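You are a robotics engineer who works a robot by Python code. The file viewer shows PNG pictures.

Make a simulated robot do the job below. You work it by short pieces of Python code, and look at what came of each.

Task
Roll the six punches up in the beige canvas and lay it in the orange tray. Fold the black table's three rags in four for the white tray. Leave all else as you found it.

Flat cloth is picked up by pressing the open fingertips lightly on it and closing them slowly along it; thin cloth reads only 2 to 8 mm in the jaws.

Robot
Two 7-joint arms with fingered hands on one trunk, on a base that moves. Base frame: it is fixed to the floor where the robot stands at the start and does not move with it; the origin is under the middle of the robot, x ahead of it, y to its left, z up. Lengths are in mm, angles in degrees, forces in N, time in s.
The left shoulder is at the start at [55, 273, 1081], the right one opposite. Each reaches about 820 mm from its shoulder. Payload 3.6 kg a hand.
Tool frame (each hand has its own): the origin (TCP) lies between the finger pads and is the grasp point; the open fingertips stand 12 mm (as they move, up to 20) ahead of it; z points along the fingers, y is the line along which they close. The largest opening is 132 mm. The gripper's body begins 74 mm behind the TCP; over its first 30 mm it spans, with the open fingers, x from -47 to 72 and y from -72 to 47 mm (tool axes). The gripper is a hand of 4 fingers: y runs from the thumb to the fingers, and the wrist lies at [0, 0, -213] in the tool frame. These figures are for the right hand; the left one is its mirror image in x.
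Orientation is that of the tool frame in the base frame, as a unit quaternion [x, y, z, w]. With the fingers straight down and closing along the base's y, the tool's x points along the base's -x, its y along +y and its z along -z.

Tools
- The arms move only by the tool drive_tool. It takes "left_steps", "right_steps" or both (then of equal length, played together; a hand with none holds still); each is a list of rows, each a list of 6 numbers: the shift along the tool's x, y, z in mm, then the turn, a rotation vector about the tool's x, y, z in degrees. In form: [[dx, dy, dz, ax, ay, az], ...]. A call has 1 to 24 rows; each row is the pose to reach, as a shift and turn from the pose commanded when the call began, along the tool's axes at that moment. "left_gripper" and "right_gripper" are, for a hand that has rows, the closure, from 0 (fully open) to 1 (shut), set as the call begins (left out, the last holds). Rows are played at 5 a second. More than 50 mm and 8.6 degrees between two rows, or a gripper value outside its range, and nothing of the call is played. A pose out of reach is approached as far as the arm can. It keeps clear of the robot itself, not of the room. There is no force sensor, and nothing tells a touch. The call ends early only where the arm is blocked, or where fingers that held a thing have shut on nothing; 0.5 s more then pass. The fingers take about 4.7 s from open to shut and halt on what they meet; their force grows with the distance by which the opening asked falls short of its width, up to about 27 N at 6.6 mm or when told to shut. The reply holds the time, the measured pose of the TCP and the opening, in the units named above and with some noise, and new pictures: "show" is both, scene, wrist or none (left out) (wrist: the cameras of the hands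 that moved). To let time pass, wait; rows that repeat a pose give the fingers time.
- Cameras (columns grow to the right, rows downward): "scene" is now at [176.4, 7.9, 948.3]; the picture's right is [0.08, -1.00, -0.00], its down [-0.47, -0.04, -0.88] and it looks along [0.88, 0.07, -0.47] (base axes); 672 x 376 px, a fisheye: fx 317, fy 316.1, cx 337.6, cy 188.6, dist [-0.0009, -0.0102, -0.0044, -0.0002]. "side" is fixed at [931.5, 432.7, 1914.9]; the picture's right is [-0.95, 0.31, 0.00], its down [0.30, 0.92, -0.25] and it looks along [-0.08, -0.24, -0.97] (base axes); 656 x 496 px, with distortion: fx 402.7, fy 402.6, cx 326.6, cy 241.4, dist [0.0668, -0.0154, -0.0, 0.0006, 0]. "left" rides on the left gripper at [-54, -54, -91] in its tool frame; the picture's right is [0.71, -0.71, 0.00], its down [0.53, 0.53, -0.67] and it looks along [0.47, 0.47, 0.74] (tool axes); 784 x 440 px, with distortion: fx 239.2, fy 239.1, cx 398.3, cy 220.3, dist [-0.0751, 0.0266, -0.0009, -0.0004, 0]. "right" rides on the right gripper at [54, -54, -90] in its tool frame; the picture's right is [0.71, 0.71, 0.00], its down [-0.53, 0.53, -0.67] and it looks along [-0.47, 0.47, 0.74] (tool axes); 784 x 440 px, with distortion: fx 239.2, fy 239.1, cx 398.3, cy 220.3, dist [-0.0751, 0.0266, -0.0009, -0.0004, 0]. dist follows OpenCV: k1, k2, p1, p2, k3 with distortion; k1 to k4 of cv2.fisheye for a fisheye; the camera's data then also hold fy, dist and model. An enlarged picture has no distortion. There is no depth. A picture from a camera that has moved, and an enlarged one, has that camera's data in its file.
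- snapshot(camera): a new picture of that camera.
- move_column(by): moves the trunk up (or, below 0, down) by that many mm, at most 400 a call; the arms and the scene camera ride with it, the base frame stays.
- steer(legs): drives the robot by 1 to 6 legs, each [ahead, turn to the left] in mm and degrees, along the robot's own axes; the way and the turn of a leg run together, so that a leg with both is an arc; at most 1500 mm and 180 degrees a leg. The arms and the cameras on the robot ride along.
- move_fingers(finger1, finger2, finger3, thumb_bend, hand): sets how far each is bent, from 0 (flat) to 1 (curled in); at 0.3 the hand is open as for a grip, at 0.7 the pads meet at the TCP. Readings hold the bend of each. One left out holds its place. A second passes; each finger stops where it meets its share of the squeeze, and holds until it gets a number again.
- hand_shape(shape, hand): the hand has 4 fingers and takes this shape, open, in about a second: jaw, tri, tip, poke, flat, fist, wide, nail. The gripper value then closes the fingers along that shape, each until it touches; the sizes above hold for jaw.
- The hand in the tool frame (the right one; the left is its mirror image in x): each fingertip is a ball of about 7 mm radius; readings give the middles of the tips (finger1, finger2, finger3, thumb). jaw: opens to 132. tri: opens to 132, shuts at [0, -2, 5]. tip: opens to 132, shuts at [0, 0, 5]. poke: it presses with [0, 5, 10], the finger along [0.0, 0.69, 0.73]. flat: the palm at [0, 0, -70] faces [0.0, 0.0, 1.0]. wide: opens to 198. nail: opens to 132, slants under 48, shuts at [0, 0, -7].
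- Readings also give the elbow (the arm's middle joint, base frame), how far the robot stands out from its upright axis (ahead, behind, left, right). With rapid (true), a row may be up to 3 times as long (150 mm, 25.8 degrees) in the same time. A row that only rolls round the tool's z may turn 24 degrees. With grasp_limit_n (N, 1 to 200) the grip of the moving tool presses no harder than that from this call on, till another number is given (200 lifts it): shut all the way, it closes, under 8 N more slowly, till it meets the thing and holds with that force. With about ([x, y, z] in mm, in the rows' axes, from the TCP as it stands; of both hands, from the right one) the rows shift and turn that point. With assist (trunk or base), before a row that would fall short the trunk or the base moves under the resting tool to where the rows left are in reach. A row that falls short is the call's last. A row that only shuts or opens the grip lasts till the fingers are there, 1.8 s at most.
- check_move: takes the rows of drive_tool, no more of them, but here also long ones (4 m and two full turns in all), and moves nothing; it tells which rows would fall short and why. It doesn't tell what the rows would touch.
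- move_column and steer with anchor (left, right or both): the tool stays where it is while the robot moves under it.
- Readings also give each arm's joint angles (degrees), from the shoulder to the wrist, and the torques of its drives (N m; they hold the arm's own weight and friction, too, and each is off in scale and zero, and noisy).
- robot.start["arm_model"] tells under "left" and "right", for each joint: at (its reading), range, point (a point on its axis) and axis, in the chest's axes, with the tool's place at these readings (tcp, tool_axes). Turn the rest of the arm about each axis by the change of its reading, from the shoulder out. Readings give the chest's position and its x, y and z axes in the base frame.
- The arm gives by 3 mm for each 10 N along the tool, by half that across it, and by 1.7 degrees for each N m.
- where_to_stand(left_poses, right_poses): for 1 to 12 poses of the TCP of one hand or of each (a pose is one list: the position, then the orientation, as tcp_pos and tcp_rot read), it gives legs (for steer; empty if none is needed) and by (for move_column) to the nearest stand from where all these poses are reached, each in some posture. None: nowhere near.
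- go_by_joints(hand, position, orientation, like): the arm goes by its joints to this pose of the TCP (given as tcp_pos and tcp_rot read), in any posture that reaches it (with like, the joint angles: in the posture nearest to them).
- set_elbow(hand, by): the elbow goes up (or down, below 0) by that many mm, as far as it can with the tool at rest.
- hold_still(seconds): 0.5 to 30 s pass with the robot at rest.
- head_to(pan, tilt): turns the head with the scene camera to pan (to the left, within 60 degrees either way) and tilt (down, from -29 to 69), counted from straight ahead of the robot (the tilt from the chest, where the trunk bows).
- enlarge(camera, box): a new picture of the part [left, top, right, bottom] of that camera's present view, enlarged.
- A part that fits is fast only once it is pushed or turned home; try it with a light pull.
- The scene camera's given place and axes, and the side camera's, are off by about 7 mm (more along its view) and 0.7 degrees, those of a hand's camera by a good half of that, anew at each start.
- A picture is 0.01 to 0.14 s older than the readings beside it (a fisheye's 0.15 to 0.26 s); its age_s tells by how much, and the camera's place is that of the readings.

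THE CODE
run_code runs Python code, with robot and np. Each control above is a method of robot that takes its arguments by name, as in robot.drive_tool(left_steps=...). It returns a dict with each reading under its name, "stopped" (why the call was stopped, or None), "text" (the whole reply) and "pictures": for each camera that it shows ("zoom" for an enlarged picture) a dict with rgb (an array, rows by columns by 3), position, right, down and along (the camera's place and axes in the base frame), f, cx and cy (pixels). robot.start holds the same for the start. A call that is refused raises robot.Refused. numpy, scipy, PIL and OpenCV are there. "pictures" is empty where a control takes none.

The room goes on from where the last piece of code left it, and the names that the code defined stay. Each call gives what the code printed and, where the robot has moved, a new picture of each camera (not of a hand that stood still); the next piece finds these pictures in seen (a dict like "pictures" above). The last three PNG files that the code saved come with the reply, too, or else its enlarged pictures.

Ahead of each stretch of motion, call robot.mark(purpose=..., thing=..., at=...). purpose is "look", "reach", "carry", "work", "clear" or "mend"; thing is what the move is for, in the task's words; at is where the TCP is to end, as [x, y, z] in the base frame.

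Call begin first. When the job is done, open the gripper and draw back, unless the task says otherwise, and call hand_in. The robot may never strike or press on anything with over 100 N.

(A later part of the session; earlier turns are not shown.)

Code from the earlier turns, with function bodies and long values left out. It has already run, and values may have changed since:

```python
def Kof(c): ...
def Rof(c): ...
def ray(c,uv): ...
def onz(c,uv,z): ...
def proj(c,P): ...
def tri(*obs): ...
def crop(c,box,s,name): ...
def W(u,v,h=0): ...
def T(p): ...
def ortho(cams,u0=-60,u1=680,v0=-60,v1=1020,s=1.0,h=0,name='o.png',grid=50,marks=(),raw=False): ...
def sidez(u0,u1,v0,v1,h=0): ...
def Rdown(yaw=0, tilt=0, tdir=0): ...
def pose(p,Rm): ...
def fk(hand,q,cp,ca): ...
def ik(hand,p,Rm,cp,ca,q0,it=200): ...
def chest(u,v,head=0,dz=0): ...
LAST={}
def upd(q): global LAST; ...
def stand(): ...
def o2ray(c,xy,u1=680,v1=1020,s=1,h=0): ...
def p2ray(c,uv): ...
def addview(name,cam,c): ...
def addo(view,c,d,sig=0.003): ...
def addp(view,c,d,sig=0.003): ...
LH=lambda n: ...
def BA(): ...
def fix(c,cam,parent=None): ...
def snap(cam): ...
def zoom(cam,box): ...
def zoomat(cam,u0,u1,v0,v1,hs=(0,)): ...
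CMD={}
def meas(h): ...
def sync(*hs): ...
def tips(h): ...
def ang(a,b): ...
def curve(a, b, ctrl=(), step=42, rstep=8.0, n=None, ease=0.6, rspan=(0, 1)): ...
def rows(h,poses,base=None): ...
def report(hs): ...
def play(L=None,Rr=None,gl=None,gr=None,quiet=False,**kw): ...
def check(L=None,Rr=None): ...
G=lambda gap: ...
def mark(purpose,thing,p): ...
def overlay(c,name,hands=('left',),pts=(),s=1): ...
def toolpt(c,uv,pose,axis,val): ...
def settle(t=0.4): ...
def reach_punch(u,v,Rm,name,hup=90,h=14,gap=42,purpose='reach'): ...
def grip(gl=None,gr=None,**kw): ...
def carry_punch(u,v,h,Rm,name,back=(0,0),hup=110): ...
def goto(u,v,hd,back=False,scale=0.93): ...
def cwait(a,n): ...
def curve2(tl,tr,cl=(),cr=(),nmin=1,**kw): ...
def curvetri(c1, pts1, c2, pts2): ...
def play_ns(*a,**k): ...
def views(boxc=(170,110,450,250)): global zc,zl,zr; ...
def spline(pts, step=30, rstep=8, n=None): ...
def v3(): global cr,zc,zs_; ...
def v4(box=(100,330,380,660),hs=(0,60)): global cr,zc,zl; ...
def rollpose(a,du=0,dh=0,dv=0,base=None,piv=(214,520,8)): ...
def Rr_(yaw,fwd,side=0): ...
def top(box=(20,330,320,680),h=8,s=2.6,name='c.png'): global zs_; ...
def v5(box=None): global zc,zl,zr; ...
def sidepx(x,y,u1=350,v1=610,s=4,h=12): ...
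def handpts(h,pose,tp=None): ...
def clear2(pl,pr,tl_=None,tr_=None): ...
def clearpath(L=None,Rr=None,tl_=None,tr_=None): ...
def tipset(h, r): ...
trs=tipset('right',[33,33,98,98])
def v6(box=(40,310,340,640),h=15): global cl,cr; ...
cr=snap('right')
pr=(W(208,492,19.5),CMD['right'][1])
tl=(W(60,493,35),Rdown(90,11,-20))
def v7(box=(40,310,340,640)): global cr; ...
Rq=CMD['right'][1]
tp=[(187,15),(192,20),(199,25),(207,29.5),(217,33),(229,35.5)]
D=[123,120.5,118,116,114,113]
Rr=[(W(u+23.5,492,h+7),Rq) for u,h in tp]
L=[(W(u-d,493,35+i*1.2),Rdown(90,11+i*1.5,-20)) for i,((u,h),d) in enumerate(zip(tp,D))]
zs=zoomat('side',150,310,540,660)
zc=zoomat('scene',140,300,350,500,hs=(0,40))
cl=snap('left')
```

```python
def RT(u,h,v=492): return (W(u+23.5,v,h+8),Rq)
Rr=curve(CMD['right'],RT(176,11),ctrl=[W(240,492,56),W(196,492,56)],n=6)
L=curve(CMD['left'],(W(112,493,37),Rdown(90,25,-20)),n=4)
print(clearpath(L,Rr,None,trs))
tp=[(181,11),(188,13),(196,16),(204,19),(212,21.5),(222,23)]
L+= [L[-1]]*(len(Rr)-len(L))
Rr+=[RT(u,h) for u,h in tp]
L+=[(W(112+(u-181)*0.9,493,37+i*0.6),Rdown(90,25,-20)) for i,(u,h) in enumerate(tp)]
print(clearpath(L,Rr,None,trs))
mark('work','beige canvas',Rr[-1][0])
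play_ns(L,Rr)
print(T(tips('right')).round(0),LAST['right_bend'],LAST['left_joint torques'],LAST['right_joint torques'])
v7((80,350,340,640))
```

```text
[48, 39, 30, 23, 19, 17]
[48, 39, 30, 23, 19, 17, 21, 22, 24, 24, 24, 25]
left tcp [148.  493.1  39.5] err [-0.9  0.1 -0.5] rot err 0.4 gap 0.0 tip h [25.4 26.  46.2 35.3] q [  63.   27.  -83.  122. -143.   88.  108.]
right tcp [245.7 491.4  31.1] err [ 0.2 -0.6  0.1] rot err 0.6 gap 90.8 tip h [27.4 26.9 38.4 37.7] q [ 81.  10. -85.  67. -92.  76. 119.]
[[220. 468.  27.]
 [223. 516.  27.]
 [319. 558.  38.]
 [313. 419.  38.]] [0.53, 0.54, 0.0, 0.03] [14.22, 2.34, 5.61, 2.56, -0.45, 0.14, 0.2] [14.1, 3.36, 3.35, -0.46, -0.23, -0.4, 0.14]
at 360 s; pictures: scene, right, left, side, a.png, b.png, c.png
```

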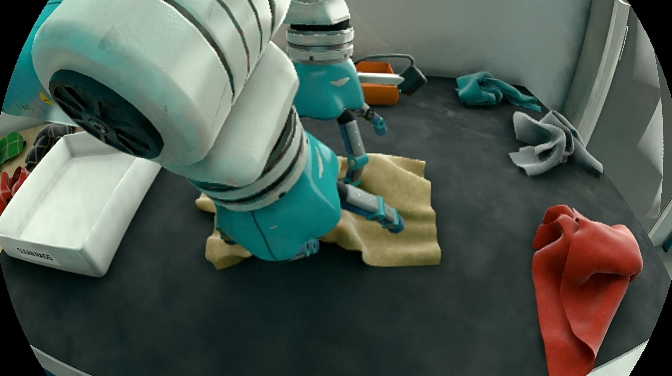

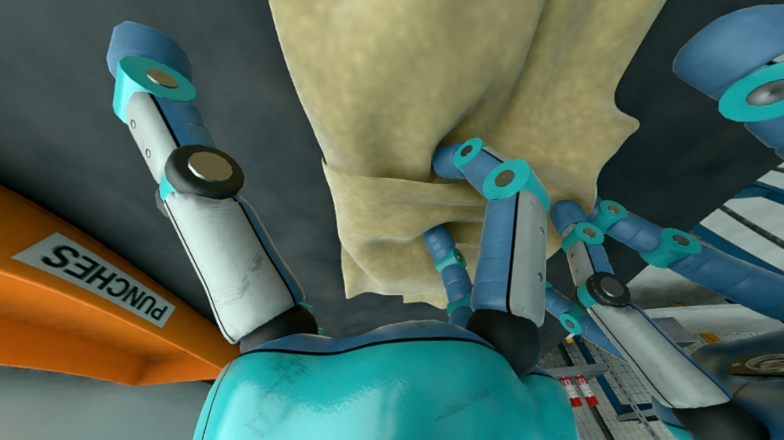

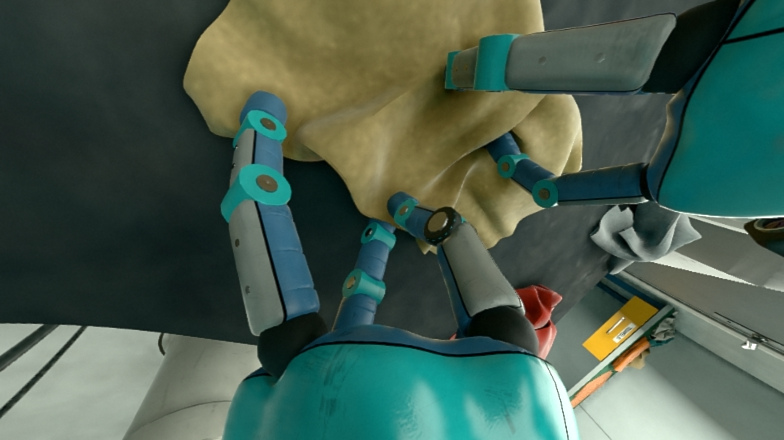

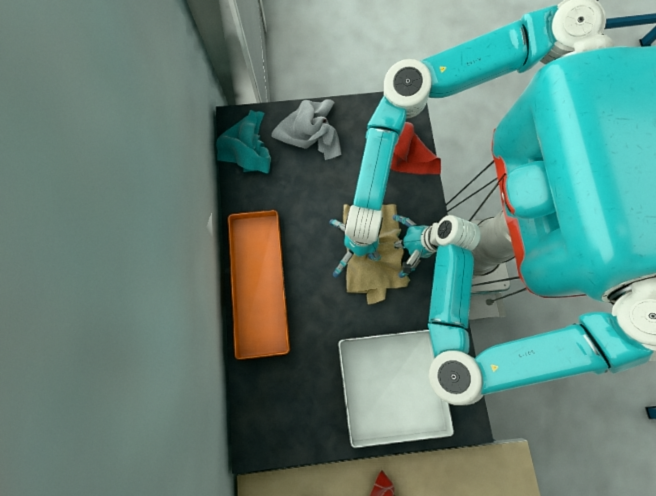

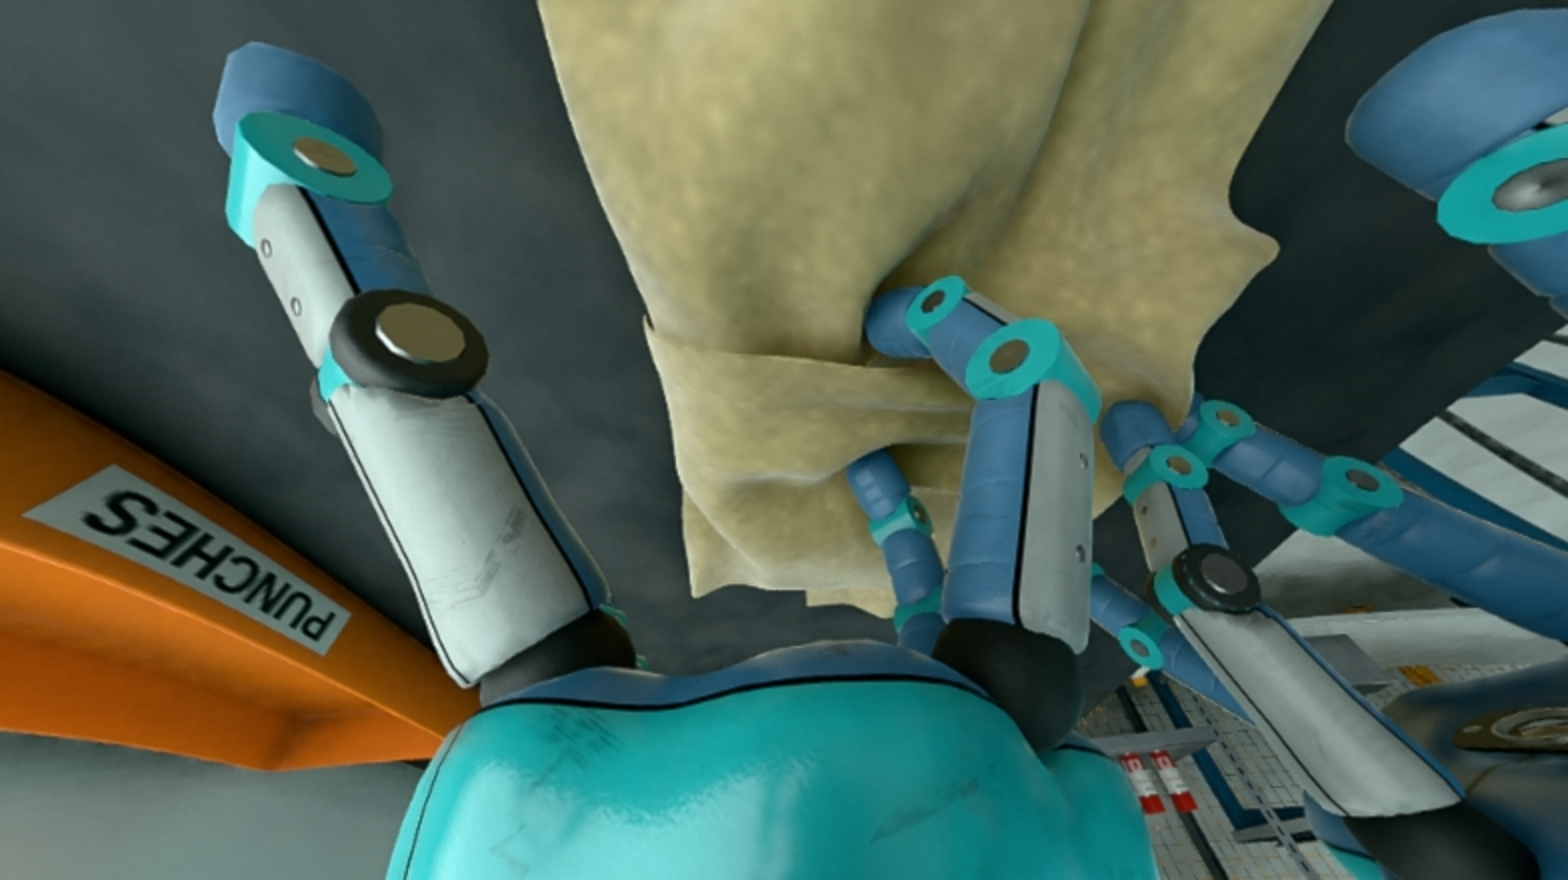

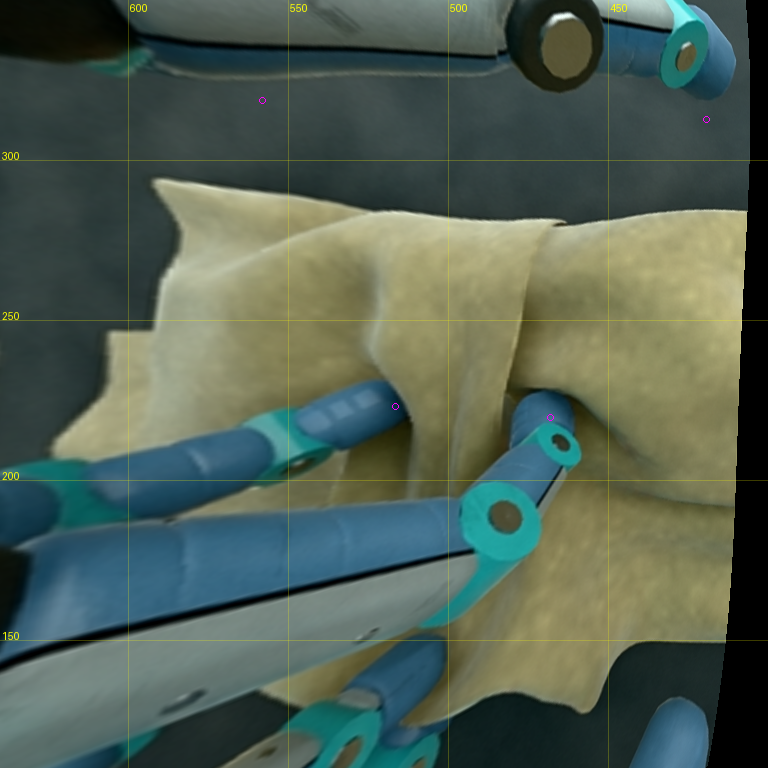

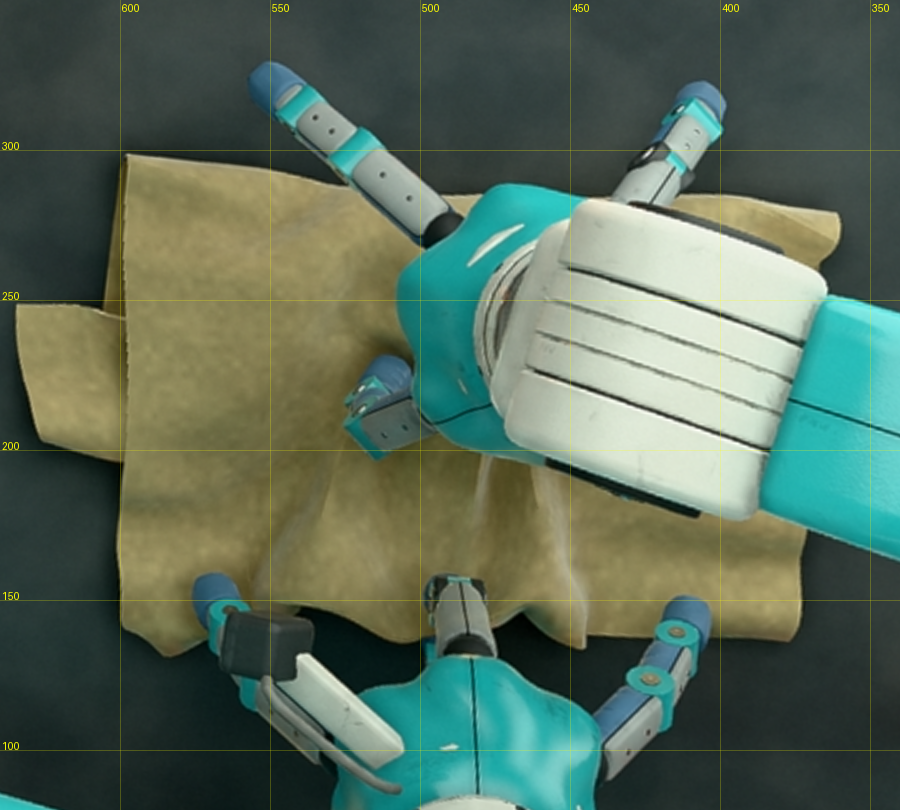

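```python
Rq=Rdown(45,2,180)
trs=tipset('right',[43,43,98,98])
Rr=curve(CMD['right'],(W(219,493,18.5),Rq),ctrl=[W(243,492,52),W(215,493,52)],n=6)
L=curve(CMD['left'],(W(120,490,36),Rdown(90,25,-20)),n=4)
print(clearpath(L,Rr,None,trs))
check(L,Rr)
print(robot.start['arm_model']['right'])
```

```text
[28, 29, 28, 29, 27, 25]
every row is in reach
left fingertips at the last pose, as now bent (base frame): [[656.0, 334.0, 867.0], [633.0, 262.0, 868.0], [621.0, 190.0, 888.0], [640.0, 262.0, 877.0]]
right fingertips at the last pose, as now bent (base frame): [[706.0, 226.0, 859.0], [717.0, 274.0, 858.0], [818.0, 298.0, 872.0], [789.0, 163.0, 873.0]]
{'at': [118.99, 48.63, -86.73, 81.59, -60.98, 94.64, 147.09], 'range': [[-66.0, 170.0], [-23.0, 147.0], [-147.0, 147.0], [2.0, 144.0], [-164.0, 164.0], [-115.0, 115.0], [-172.0, 172.0]], 'point': [[18.8, -214.6, 1.4], [36.4, -273.8, 30.0], [106.2, -309.0, 81.4], [281.6, -364.8, 202.6], [350.3, -302.3, 229.1], [454.6, -138.1, 252.1], [458.7, -138.4, 197.3]], 'axis': [[-0.0003, -0.9553, 0.2955], [0.4854, -0.2585, -0.8352], [0.7458, -0.3761, 0.5499], [-0.5106, 0.2074, 0.8344], [0.5324, 0.8383, 0.1175], [-0.8381, 0.5415, -0.0662], [0.0757, -0.0047, -0.9971]], 'slides': [False, False, False, False, False, False, False], 'tcp': [470.7, -139.1, 39.9], 'tool_axes': [[-0.9971, -0.0021, -0.0757], [-0.0018, 1.0, -0.0049], [0.0757, -0.0047, -0.9971]]}
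at 360 s; pictures: scene, side
```

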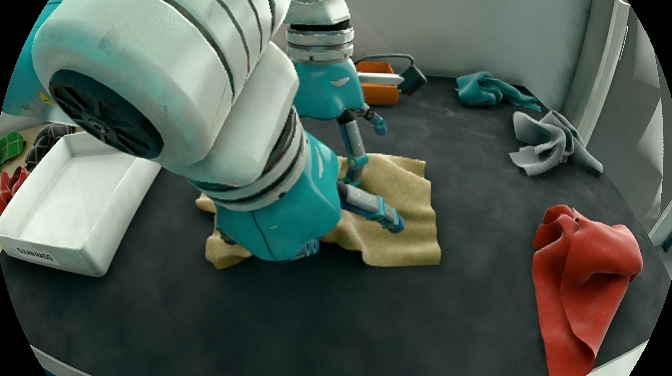

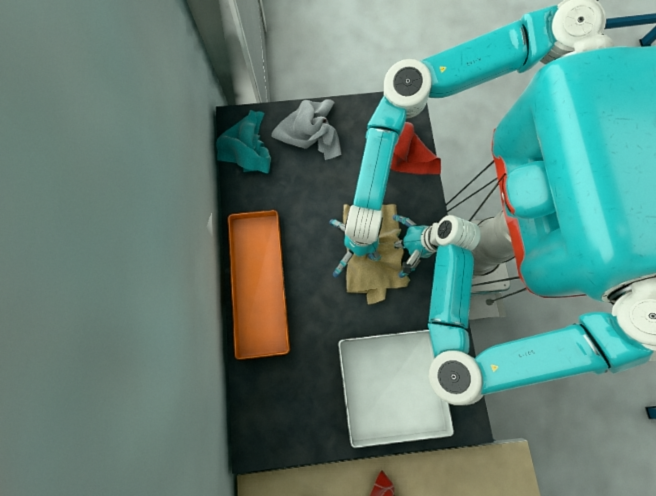

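```python
mark('work','beige canvas',Rr[-1][0])
upd(robot.move_fingers(hand='right',finger1=0.49,finger2=0.49))
Rr=curve(CMD['right'],(W(216,493,18.5),Rq),ctrl=[W(243,492,50),W(212,493,50)],n=6)
L=[CMD['left']]+curve(CMD['left'],(W(128,490,36),Rdown(90,25,-20)),n=5)
print(clearpath(L,Rr,None,trs))
Rr+=curve(Rr[-1],(W(218,493,18.5),Rq),n=6)
L+=curve(L[-1],(W(98,491,35),Rdown(90,20,-20)),n=6)
play_ns(L,Rr)
print(T(tips('right')).round(0),LAST['right_bend'],LAST['left_joint torques'],LAST['right_joint torques'])
v7((60,330,340,640))
```

```text
[22, 21, 18, 17, 16, 16]
left tcp [100.3 491.   35.1] err [2.3 0.  0.1] rot err 0.6 gap 0.0 tip h [23.3 21.8 39.2 30.6] q [  61.   24.  -83.  126. -140.   94.  112.]
right tcp [214.7 494.3  17.7] err [-3.3  1.3 -0.8] rot err 0.4 gap 95.2 tip h [13.6 12.9 25.6 26.5] q [ 80.  11. -88.  74. -96.  74. 124.]
[[182. 461.  14.]
 [183. 526.  13.]
 [285. 564.  26.]
 [284. 425.  26.]] [0.46, 0.47, 0.0, 0.03] [10.43, -1.51, 4.34, 4.39, 1.27, -0.38, 0.09] [15.36, 6.0, 3.65, -2.92, -1.52, -0.17, 0.09]
at 363 s; pictures: scene, right, left, side, a.png, b.png, c.png
```

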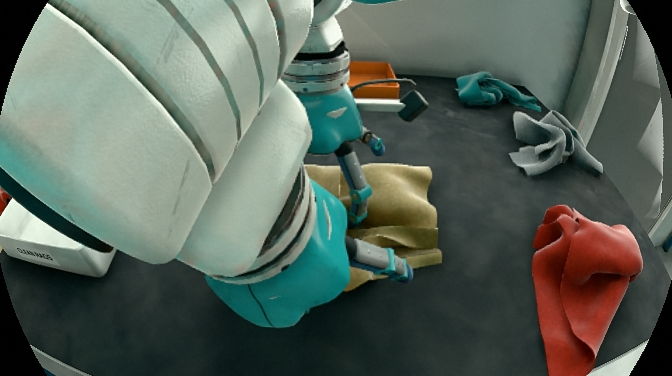

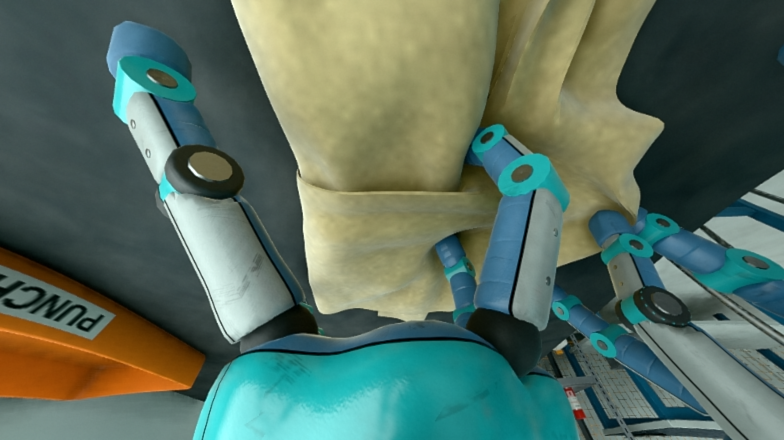

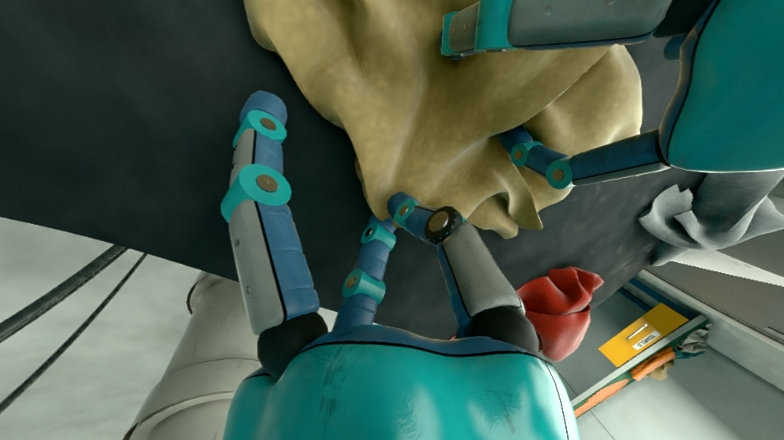

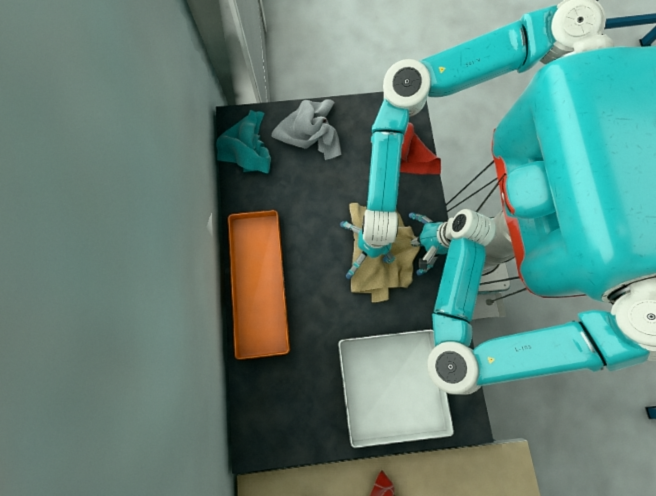

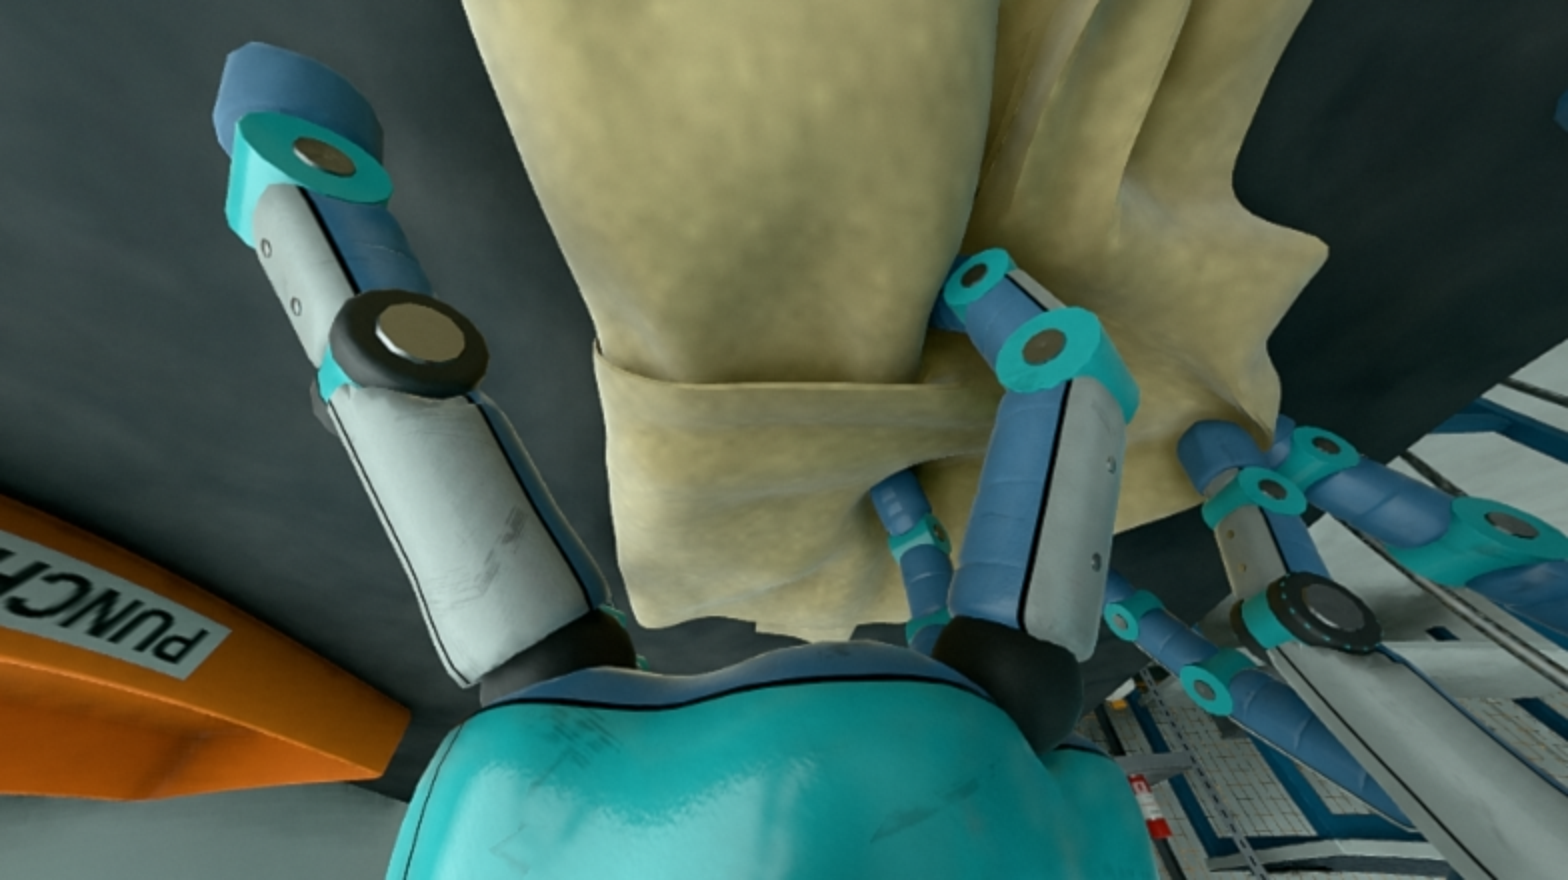

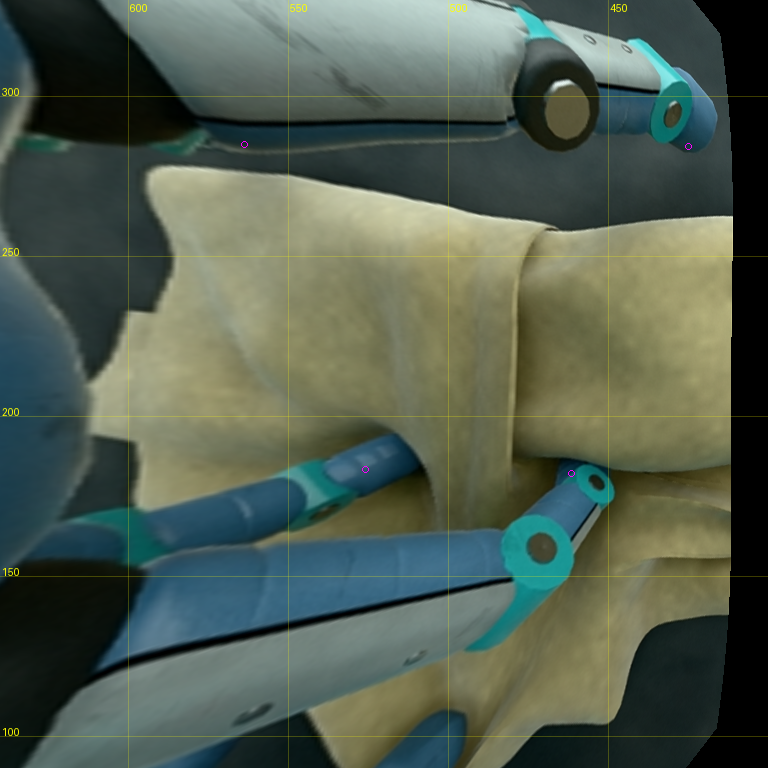

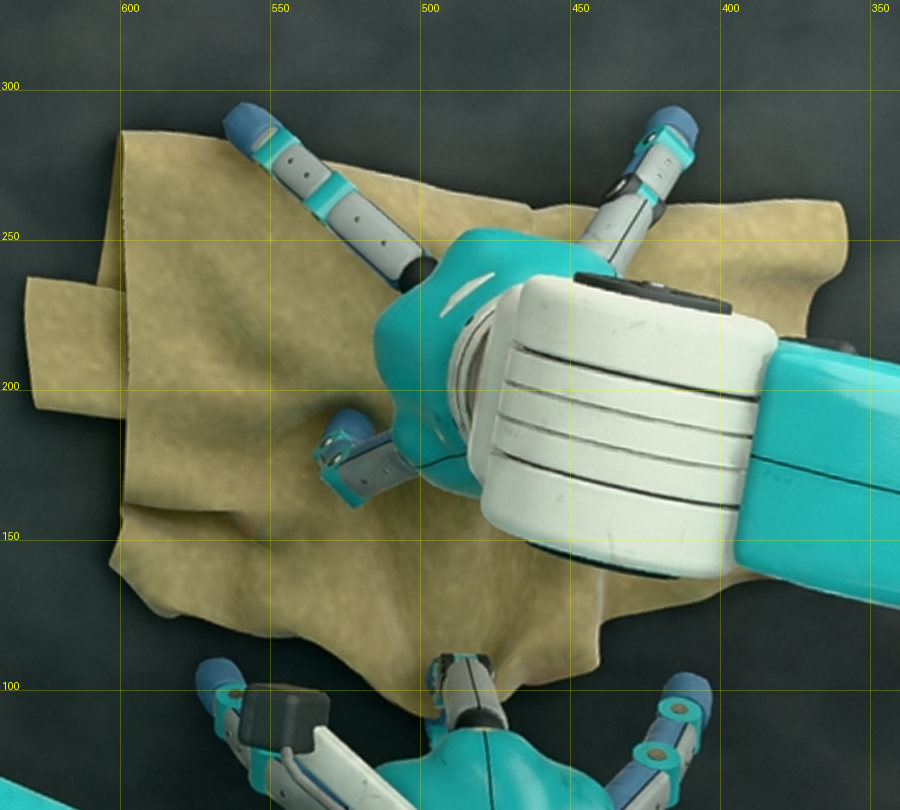

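```python
pr=(W(223,493,19),Rq)
tl=(W(74,494,35),Rdown(90,14,-20))
L=curve(CMD['left'],tl,n=8);Rr=curve(CMD['right'],pr,n=8)
mark('work','beige canvas',tl[0])
play_ns(L,Rr)
print(T(tips('right')).round(0),LAST['right_bend'],LAST['left_joint torques'],LAST['right_joint torques'])
v7((50,320,340,640))
```

```text
left tcp [ 77.4 494.   35.2] err [ 3.4 -0.   0.2] rot err 0.7 gap 0.0 tip h [26.  23.  36.5 29.7] q [  61.   23.  -82.  126. -134.   96.  113.]
right tcp [217.2 494.8  18.6] err [-5.8  1.8 -0.4] rot err 0.7 gap 96.8 tip h [15.  14.1 26.3 26.7] q [ 80.  11. -87.  73. -95.  74. 123.]
[[181. 458.  15.]
 [182. 529.  14.]
 [287. 564.  26.]
 [287. 425.  27.]] [0.43, 0.44, 0.0, 0.03] [10.06, -1.26, 4.44, 5.22, 1.99, -0.69, 0.12] [15.55, 8.07, 3.2, -3.84, -2.44, -0.56, 0.06]
at 368 s; pictures: scene, left, side, a.png, b.png, c.png
```

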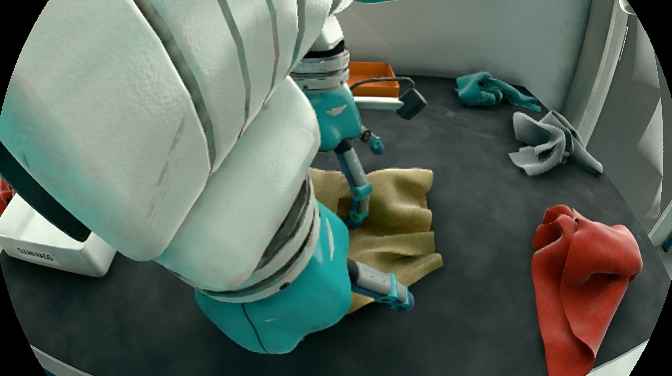

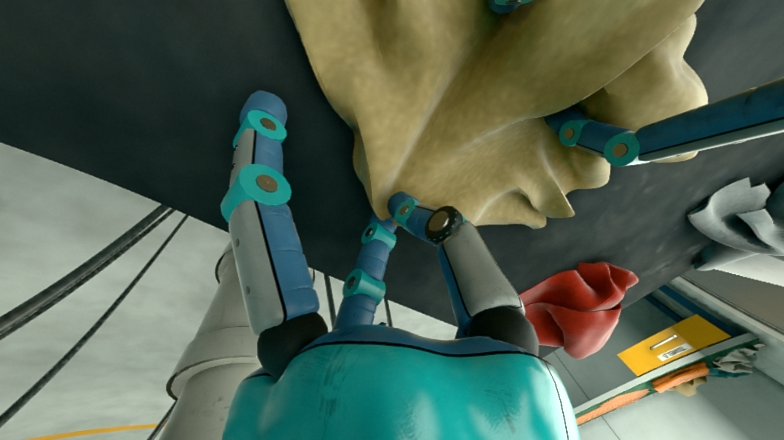

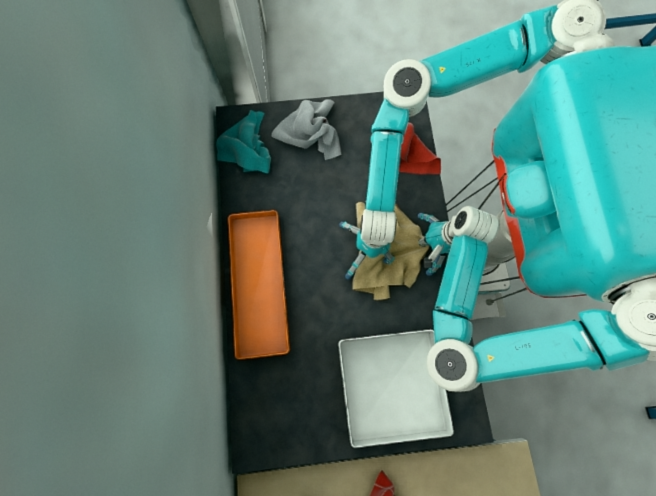

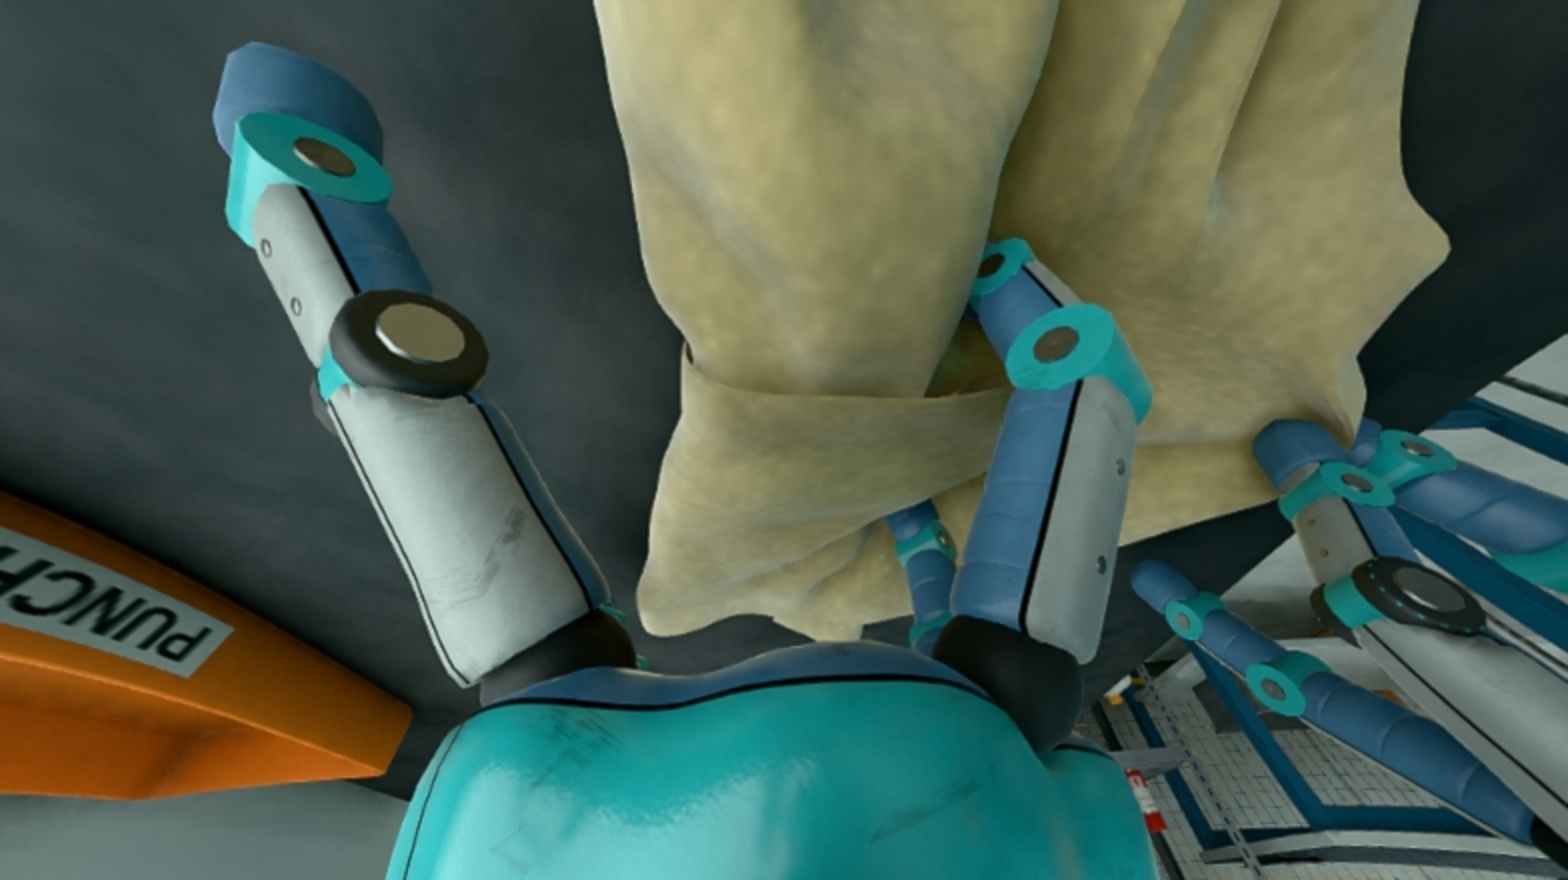

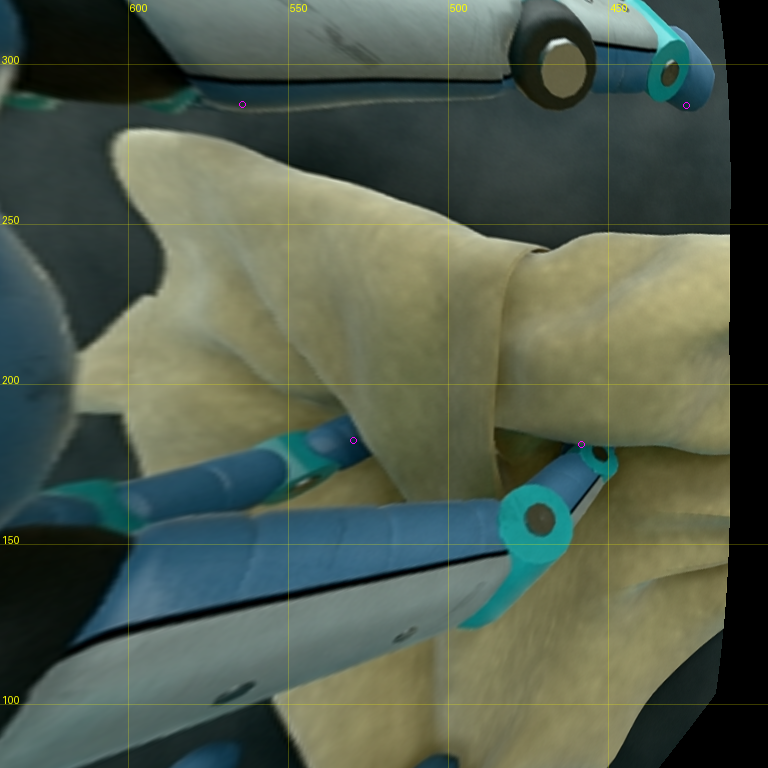

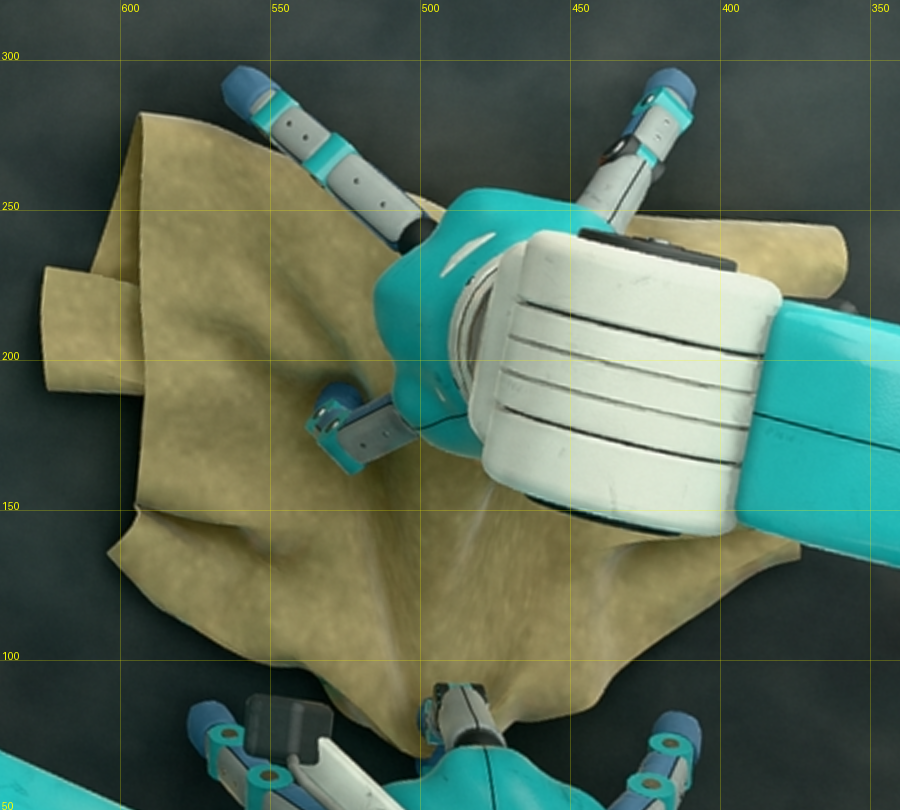

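```python
pr=(W(225,493,18.5),Rq)
tl=(W(65,480,34),Rdown(90,12,-20))
L=curve(CMD['left'],tl,n=6);Rr=curve(CMD['right'],pr,n=6)
check(L,Rr)
mark('work','beige canvas',tl[0])
play_ns(L,Rr)
print(T(tips('right')).round(0),LAST['right_bend'],LAST['left_joint torques'],LAST['right_joint torques'])
v7((50,320,340,640))
```

```text
every row is in reach
left fingertips at the last pose, as now bent (base frame): [[598.0, 337.0, 870.0], [575.0, 265.0, 867.0], [566.0, 191.0, 880.0], [584.0, 263.0, 874.0]]
right fingertips at the last pose, as now bent (base frame): [[698.0, 216.0, 859.0], [715.0, 285.0, 858.0], [824.0, 297.0, 872.0], [795.0, 161.0, 873.0]]
left tcp [ 68.  480.9  34. ] err [3.  0.9 0. ] rot err 0.7 gap 0.0 tip h [25.8 21.9 34.3 28.4] q [  61.   19.  -82.  124. -132.   97.  113.]
right tcp [220.5 494.4  17.5] err [-4.5  1.4 -1. ] rot err 0.5 gap 96.4 tip h [13.2 13.  25.4 25.7] q [ 80.  11. -87.  73. -95.  74. 122.]
[[184. 459.  13.]
 [186. 529.  13.]
 [290. 564.  25.]
 [290. 425.  26.]] [0.44, 0.45, 0.0, 0.03] [10.65, -3.39, 4.77, 4.85, 1.86, -0.92, 0.07] [15.61, 6.42, 3.55, -3.47, -1.74, -0.5, 0.15]
at 373 s; pictures: scene, right, left, side, a.png, b.png, c.png
```

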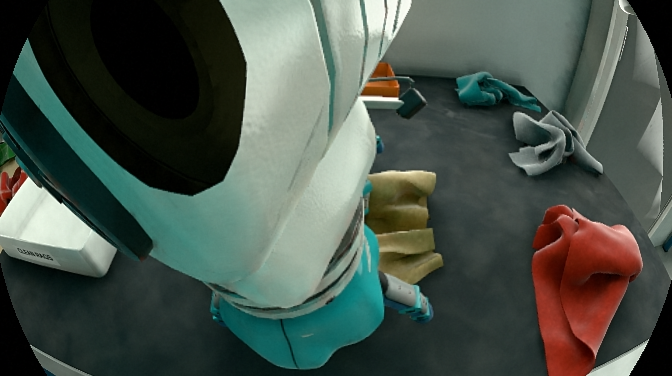

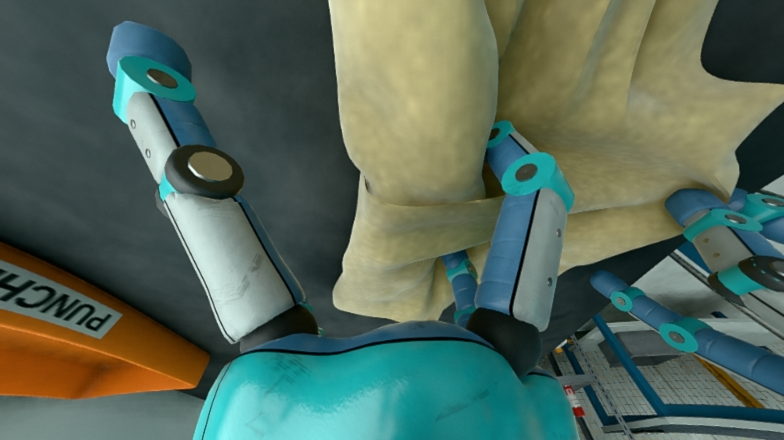

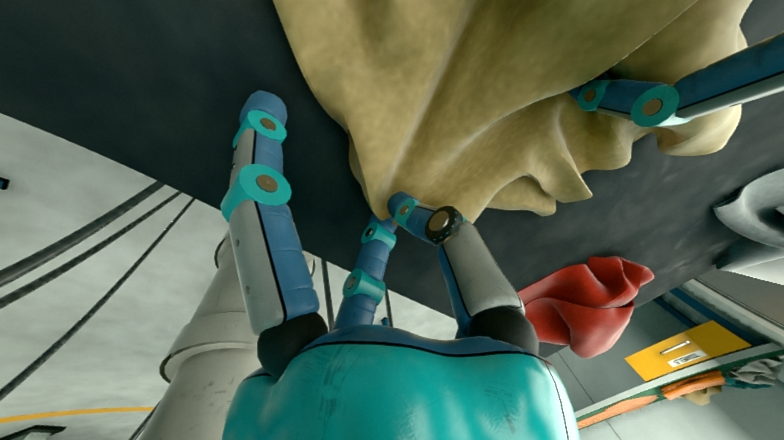

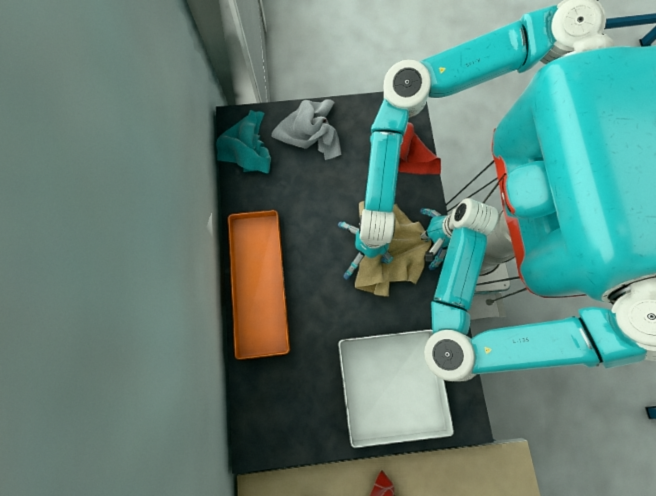

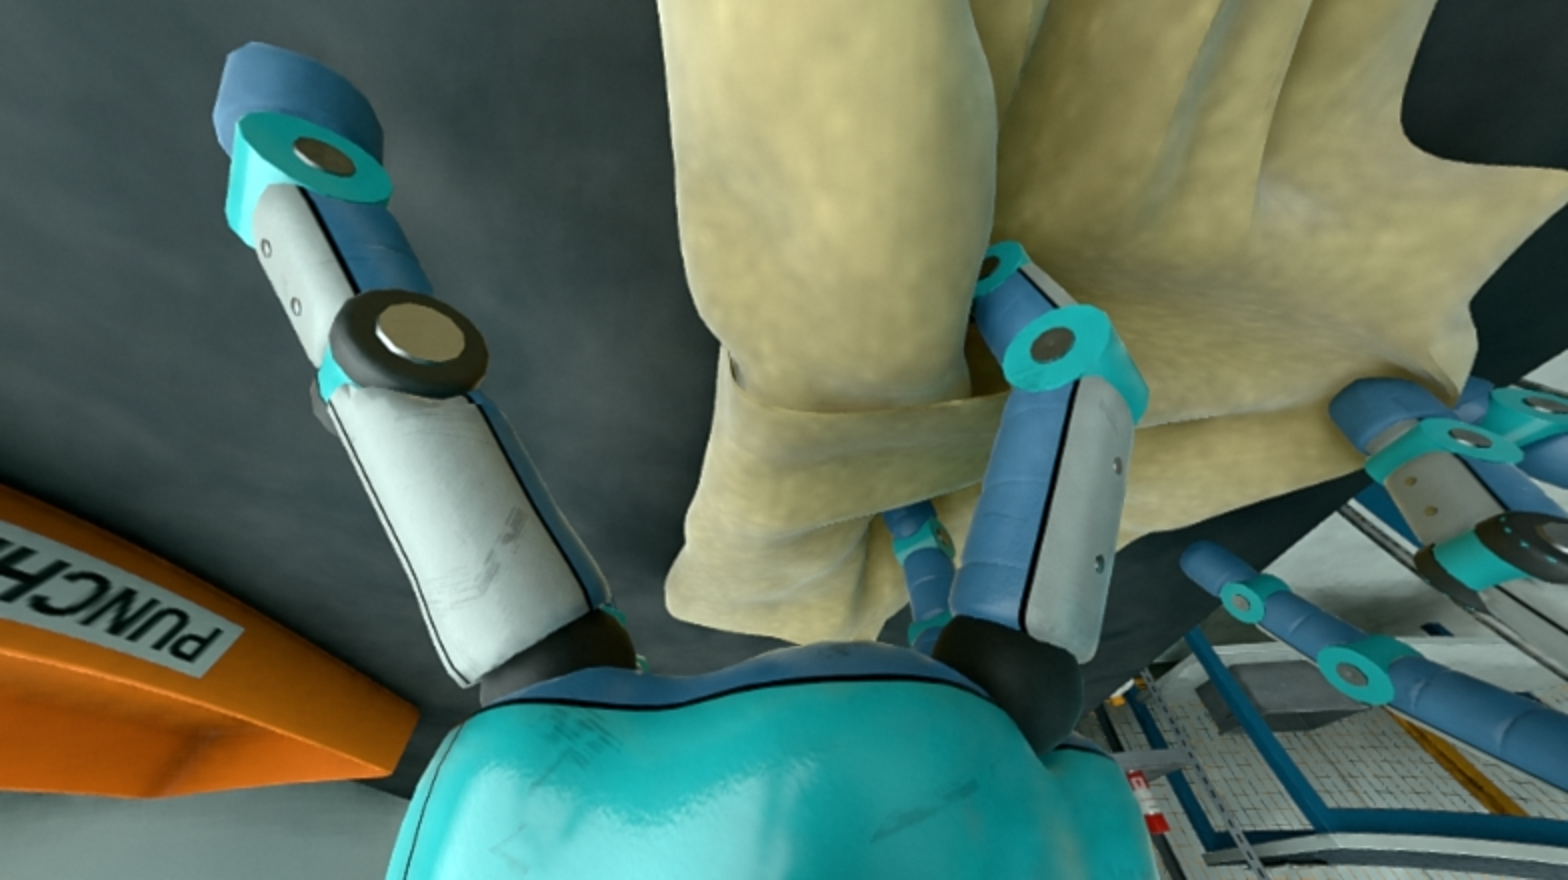

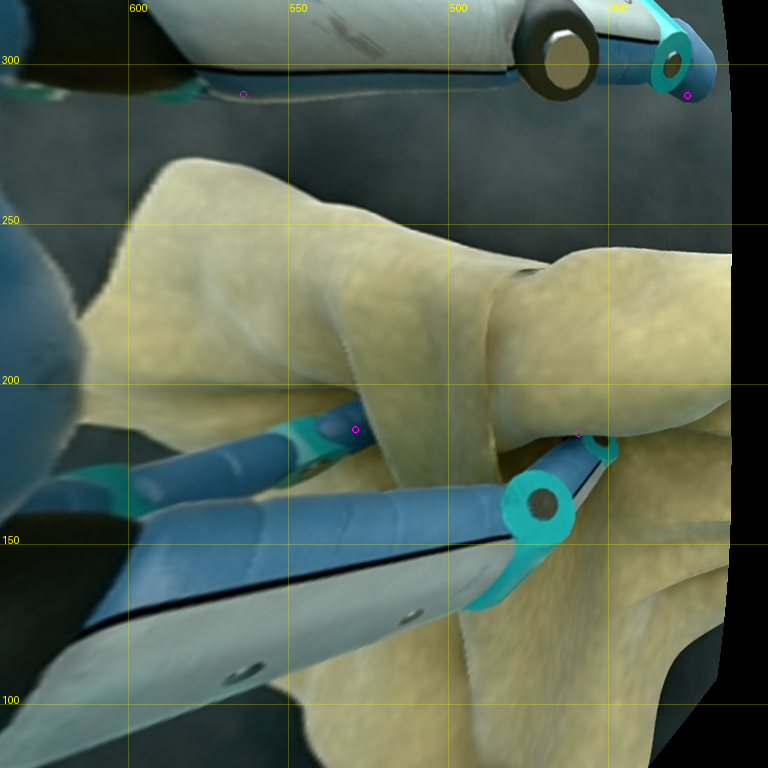

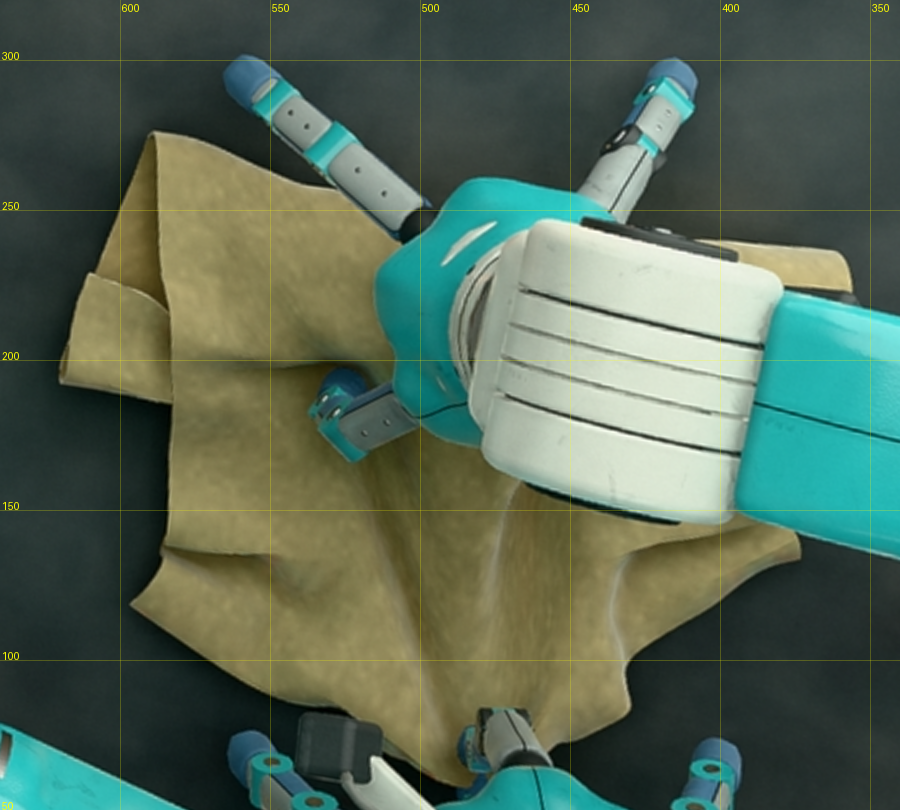

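```python
mark('reach','beige canvas roll',W(221,494,16))
upd(robot.move_fingers(hand='right',finger3=0.47,thumb_bend=0.47))
Rq=Rdown(45,0,180)
Rr=curve(CMD['right'],(W(224,493,17),Rq),n=10,ease=0)
play_ns(None,Rr)
report(['left'])
print(T(tips('right')).round(0),LAST['right_bend'],LAST['left_joint torques'],LAST['right_joint torques'])
v7((50,320,340,640))
```

```text
right tcp [221.5 495.8  18.9] err [-2.5  2.8  1.9] rot err 0.8 gap 52.0 tip h [13.3 13.6 10.6 13. ] q [ 81.  11. -88.  75. -97.  73. 125.]
left tcp [ 67.1 480.7  34.2] err [2.1 0.7 0.2] rot err 0.5 gap 0.0 tip h [25.9 22.1 34.5 28.6] q [  61.   19.  -82.  124. -132.   97.  113.]
[[186. 461.  13.]
 [190. 529.  14.]
 [253. 527.  11.]
 [253. 465.  13.]] [0.44, 0.46, 0.47, 0.47] [10.74, -2.31, 4.69, 4.68, 1.5, -0.63, 0.1] [12.42, 5.78, 1.47, -3.06, -1.26, 0.34, -0.02]
at 378 s; pictures: scene, right, side, a.png, b.png, c.png
```

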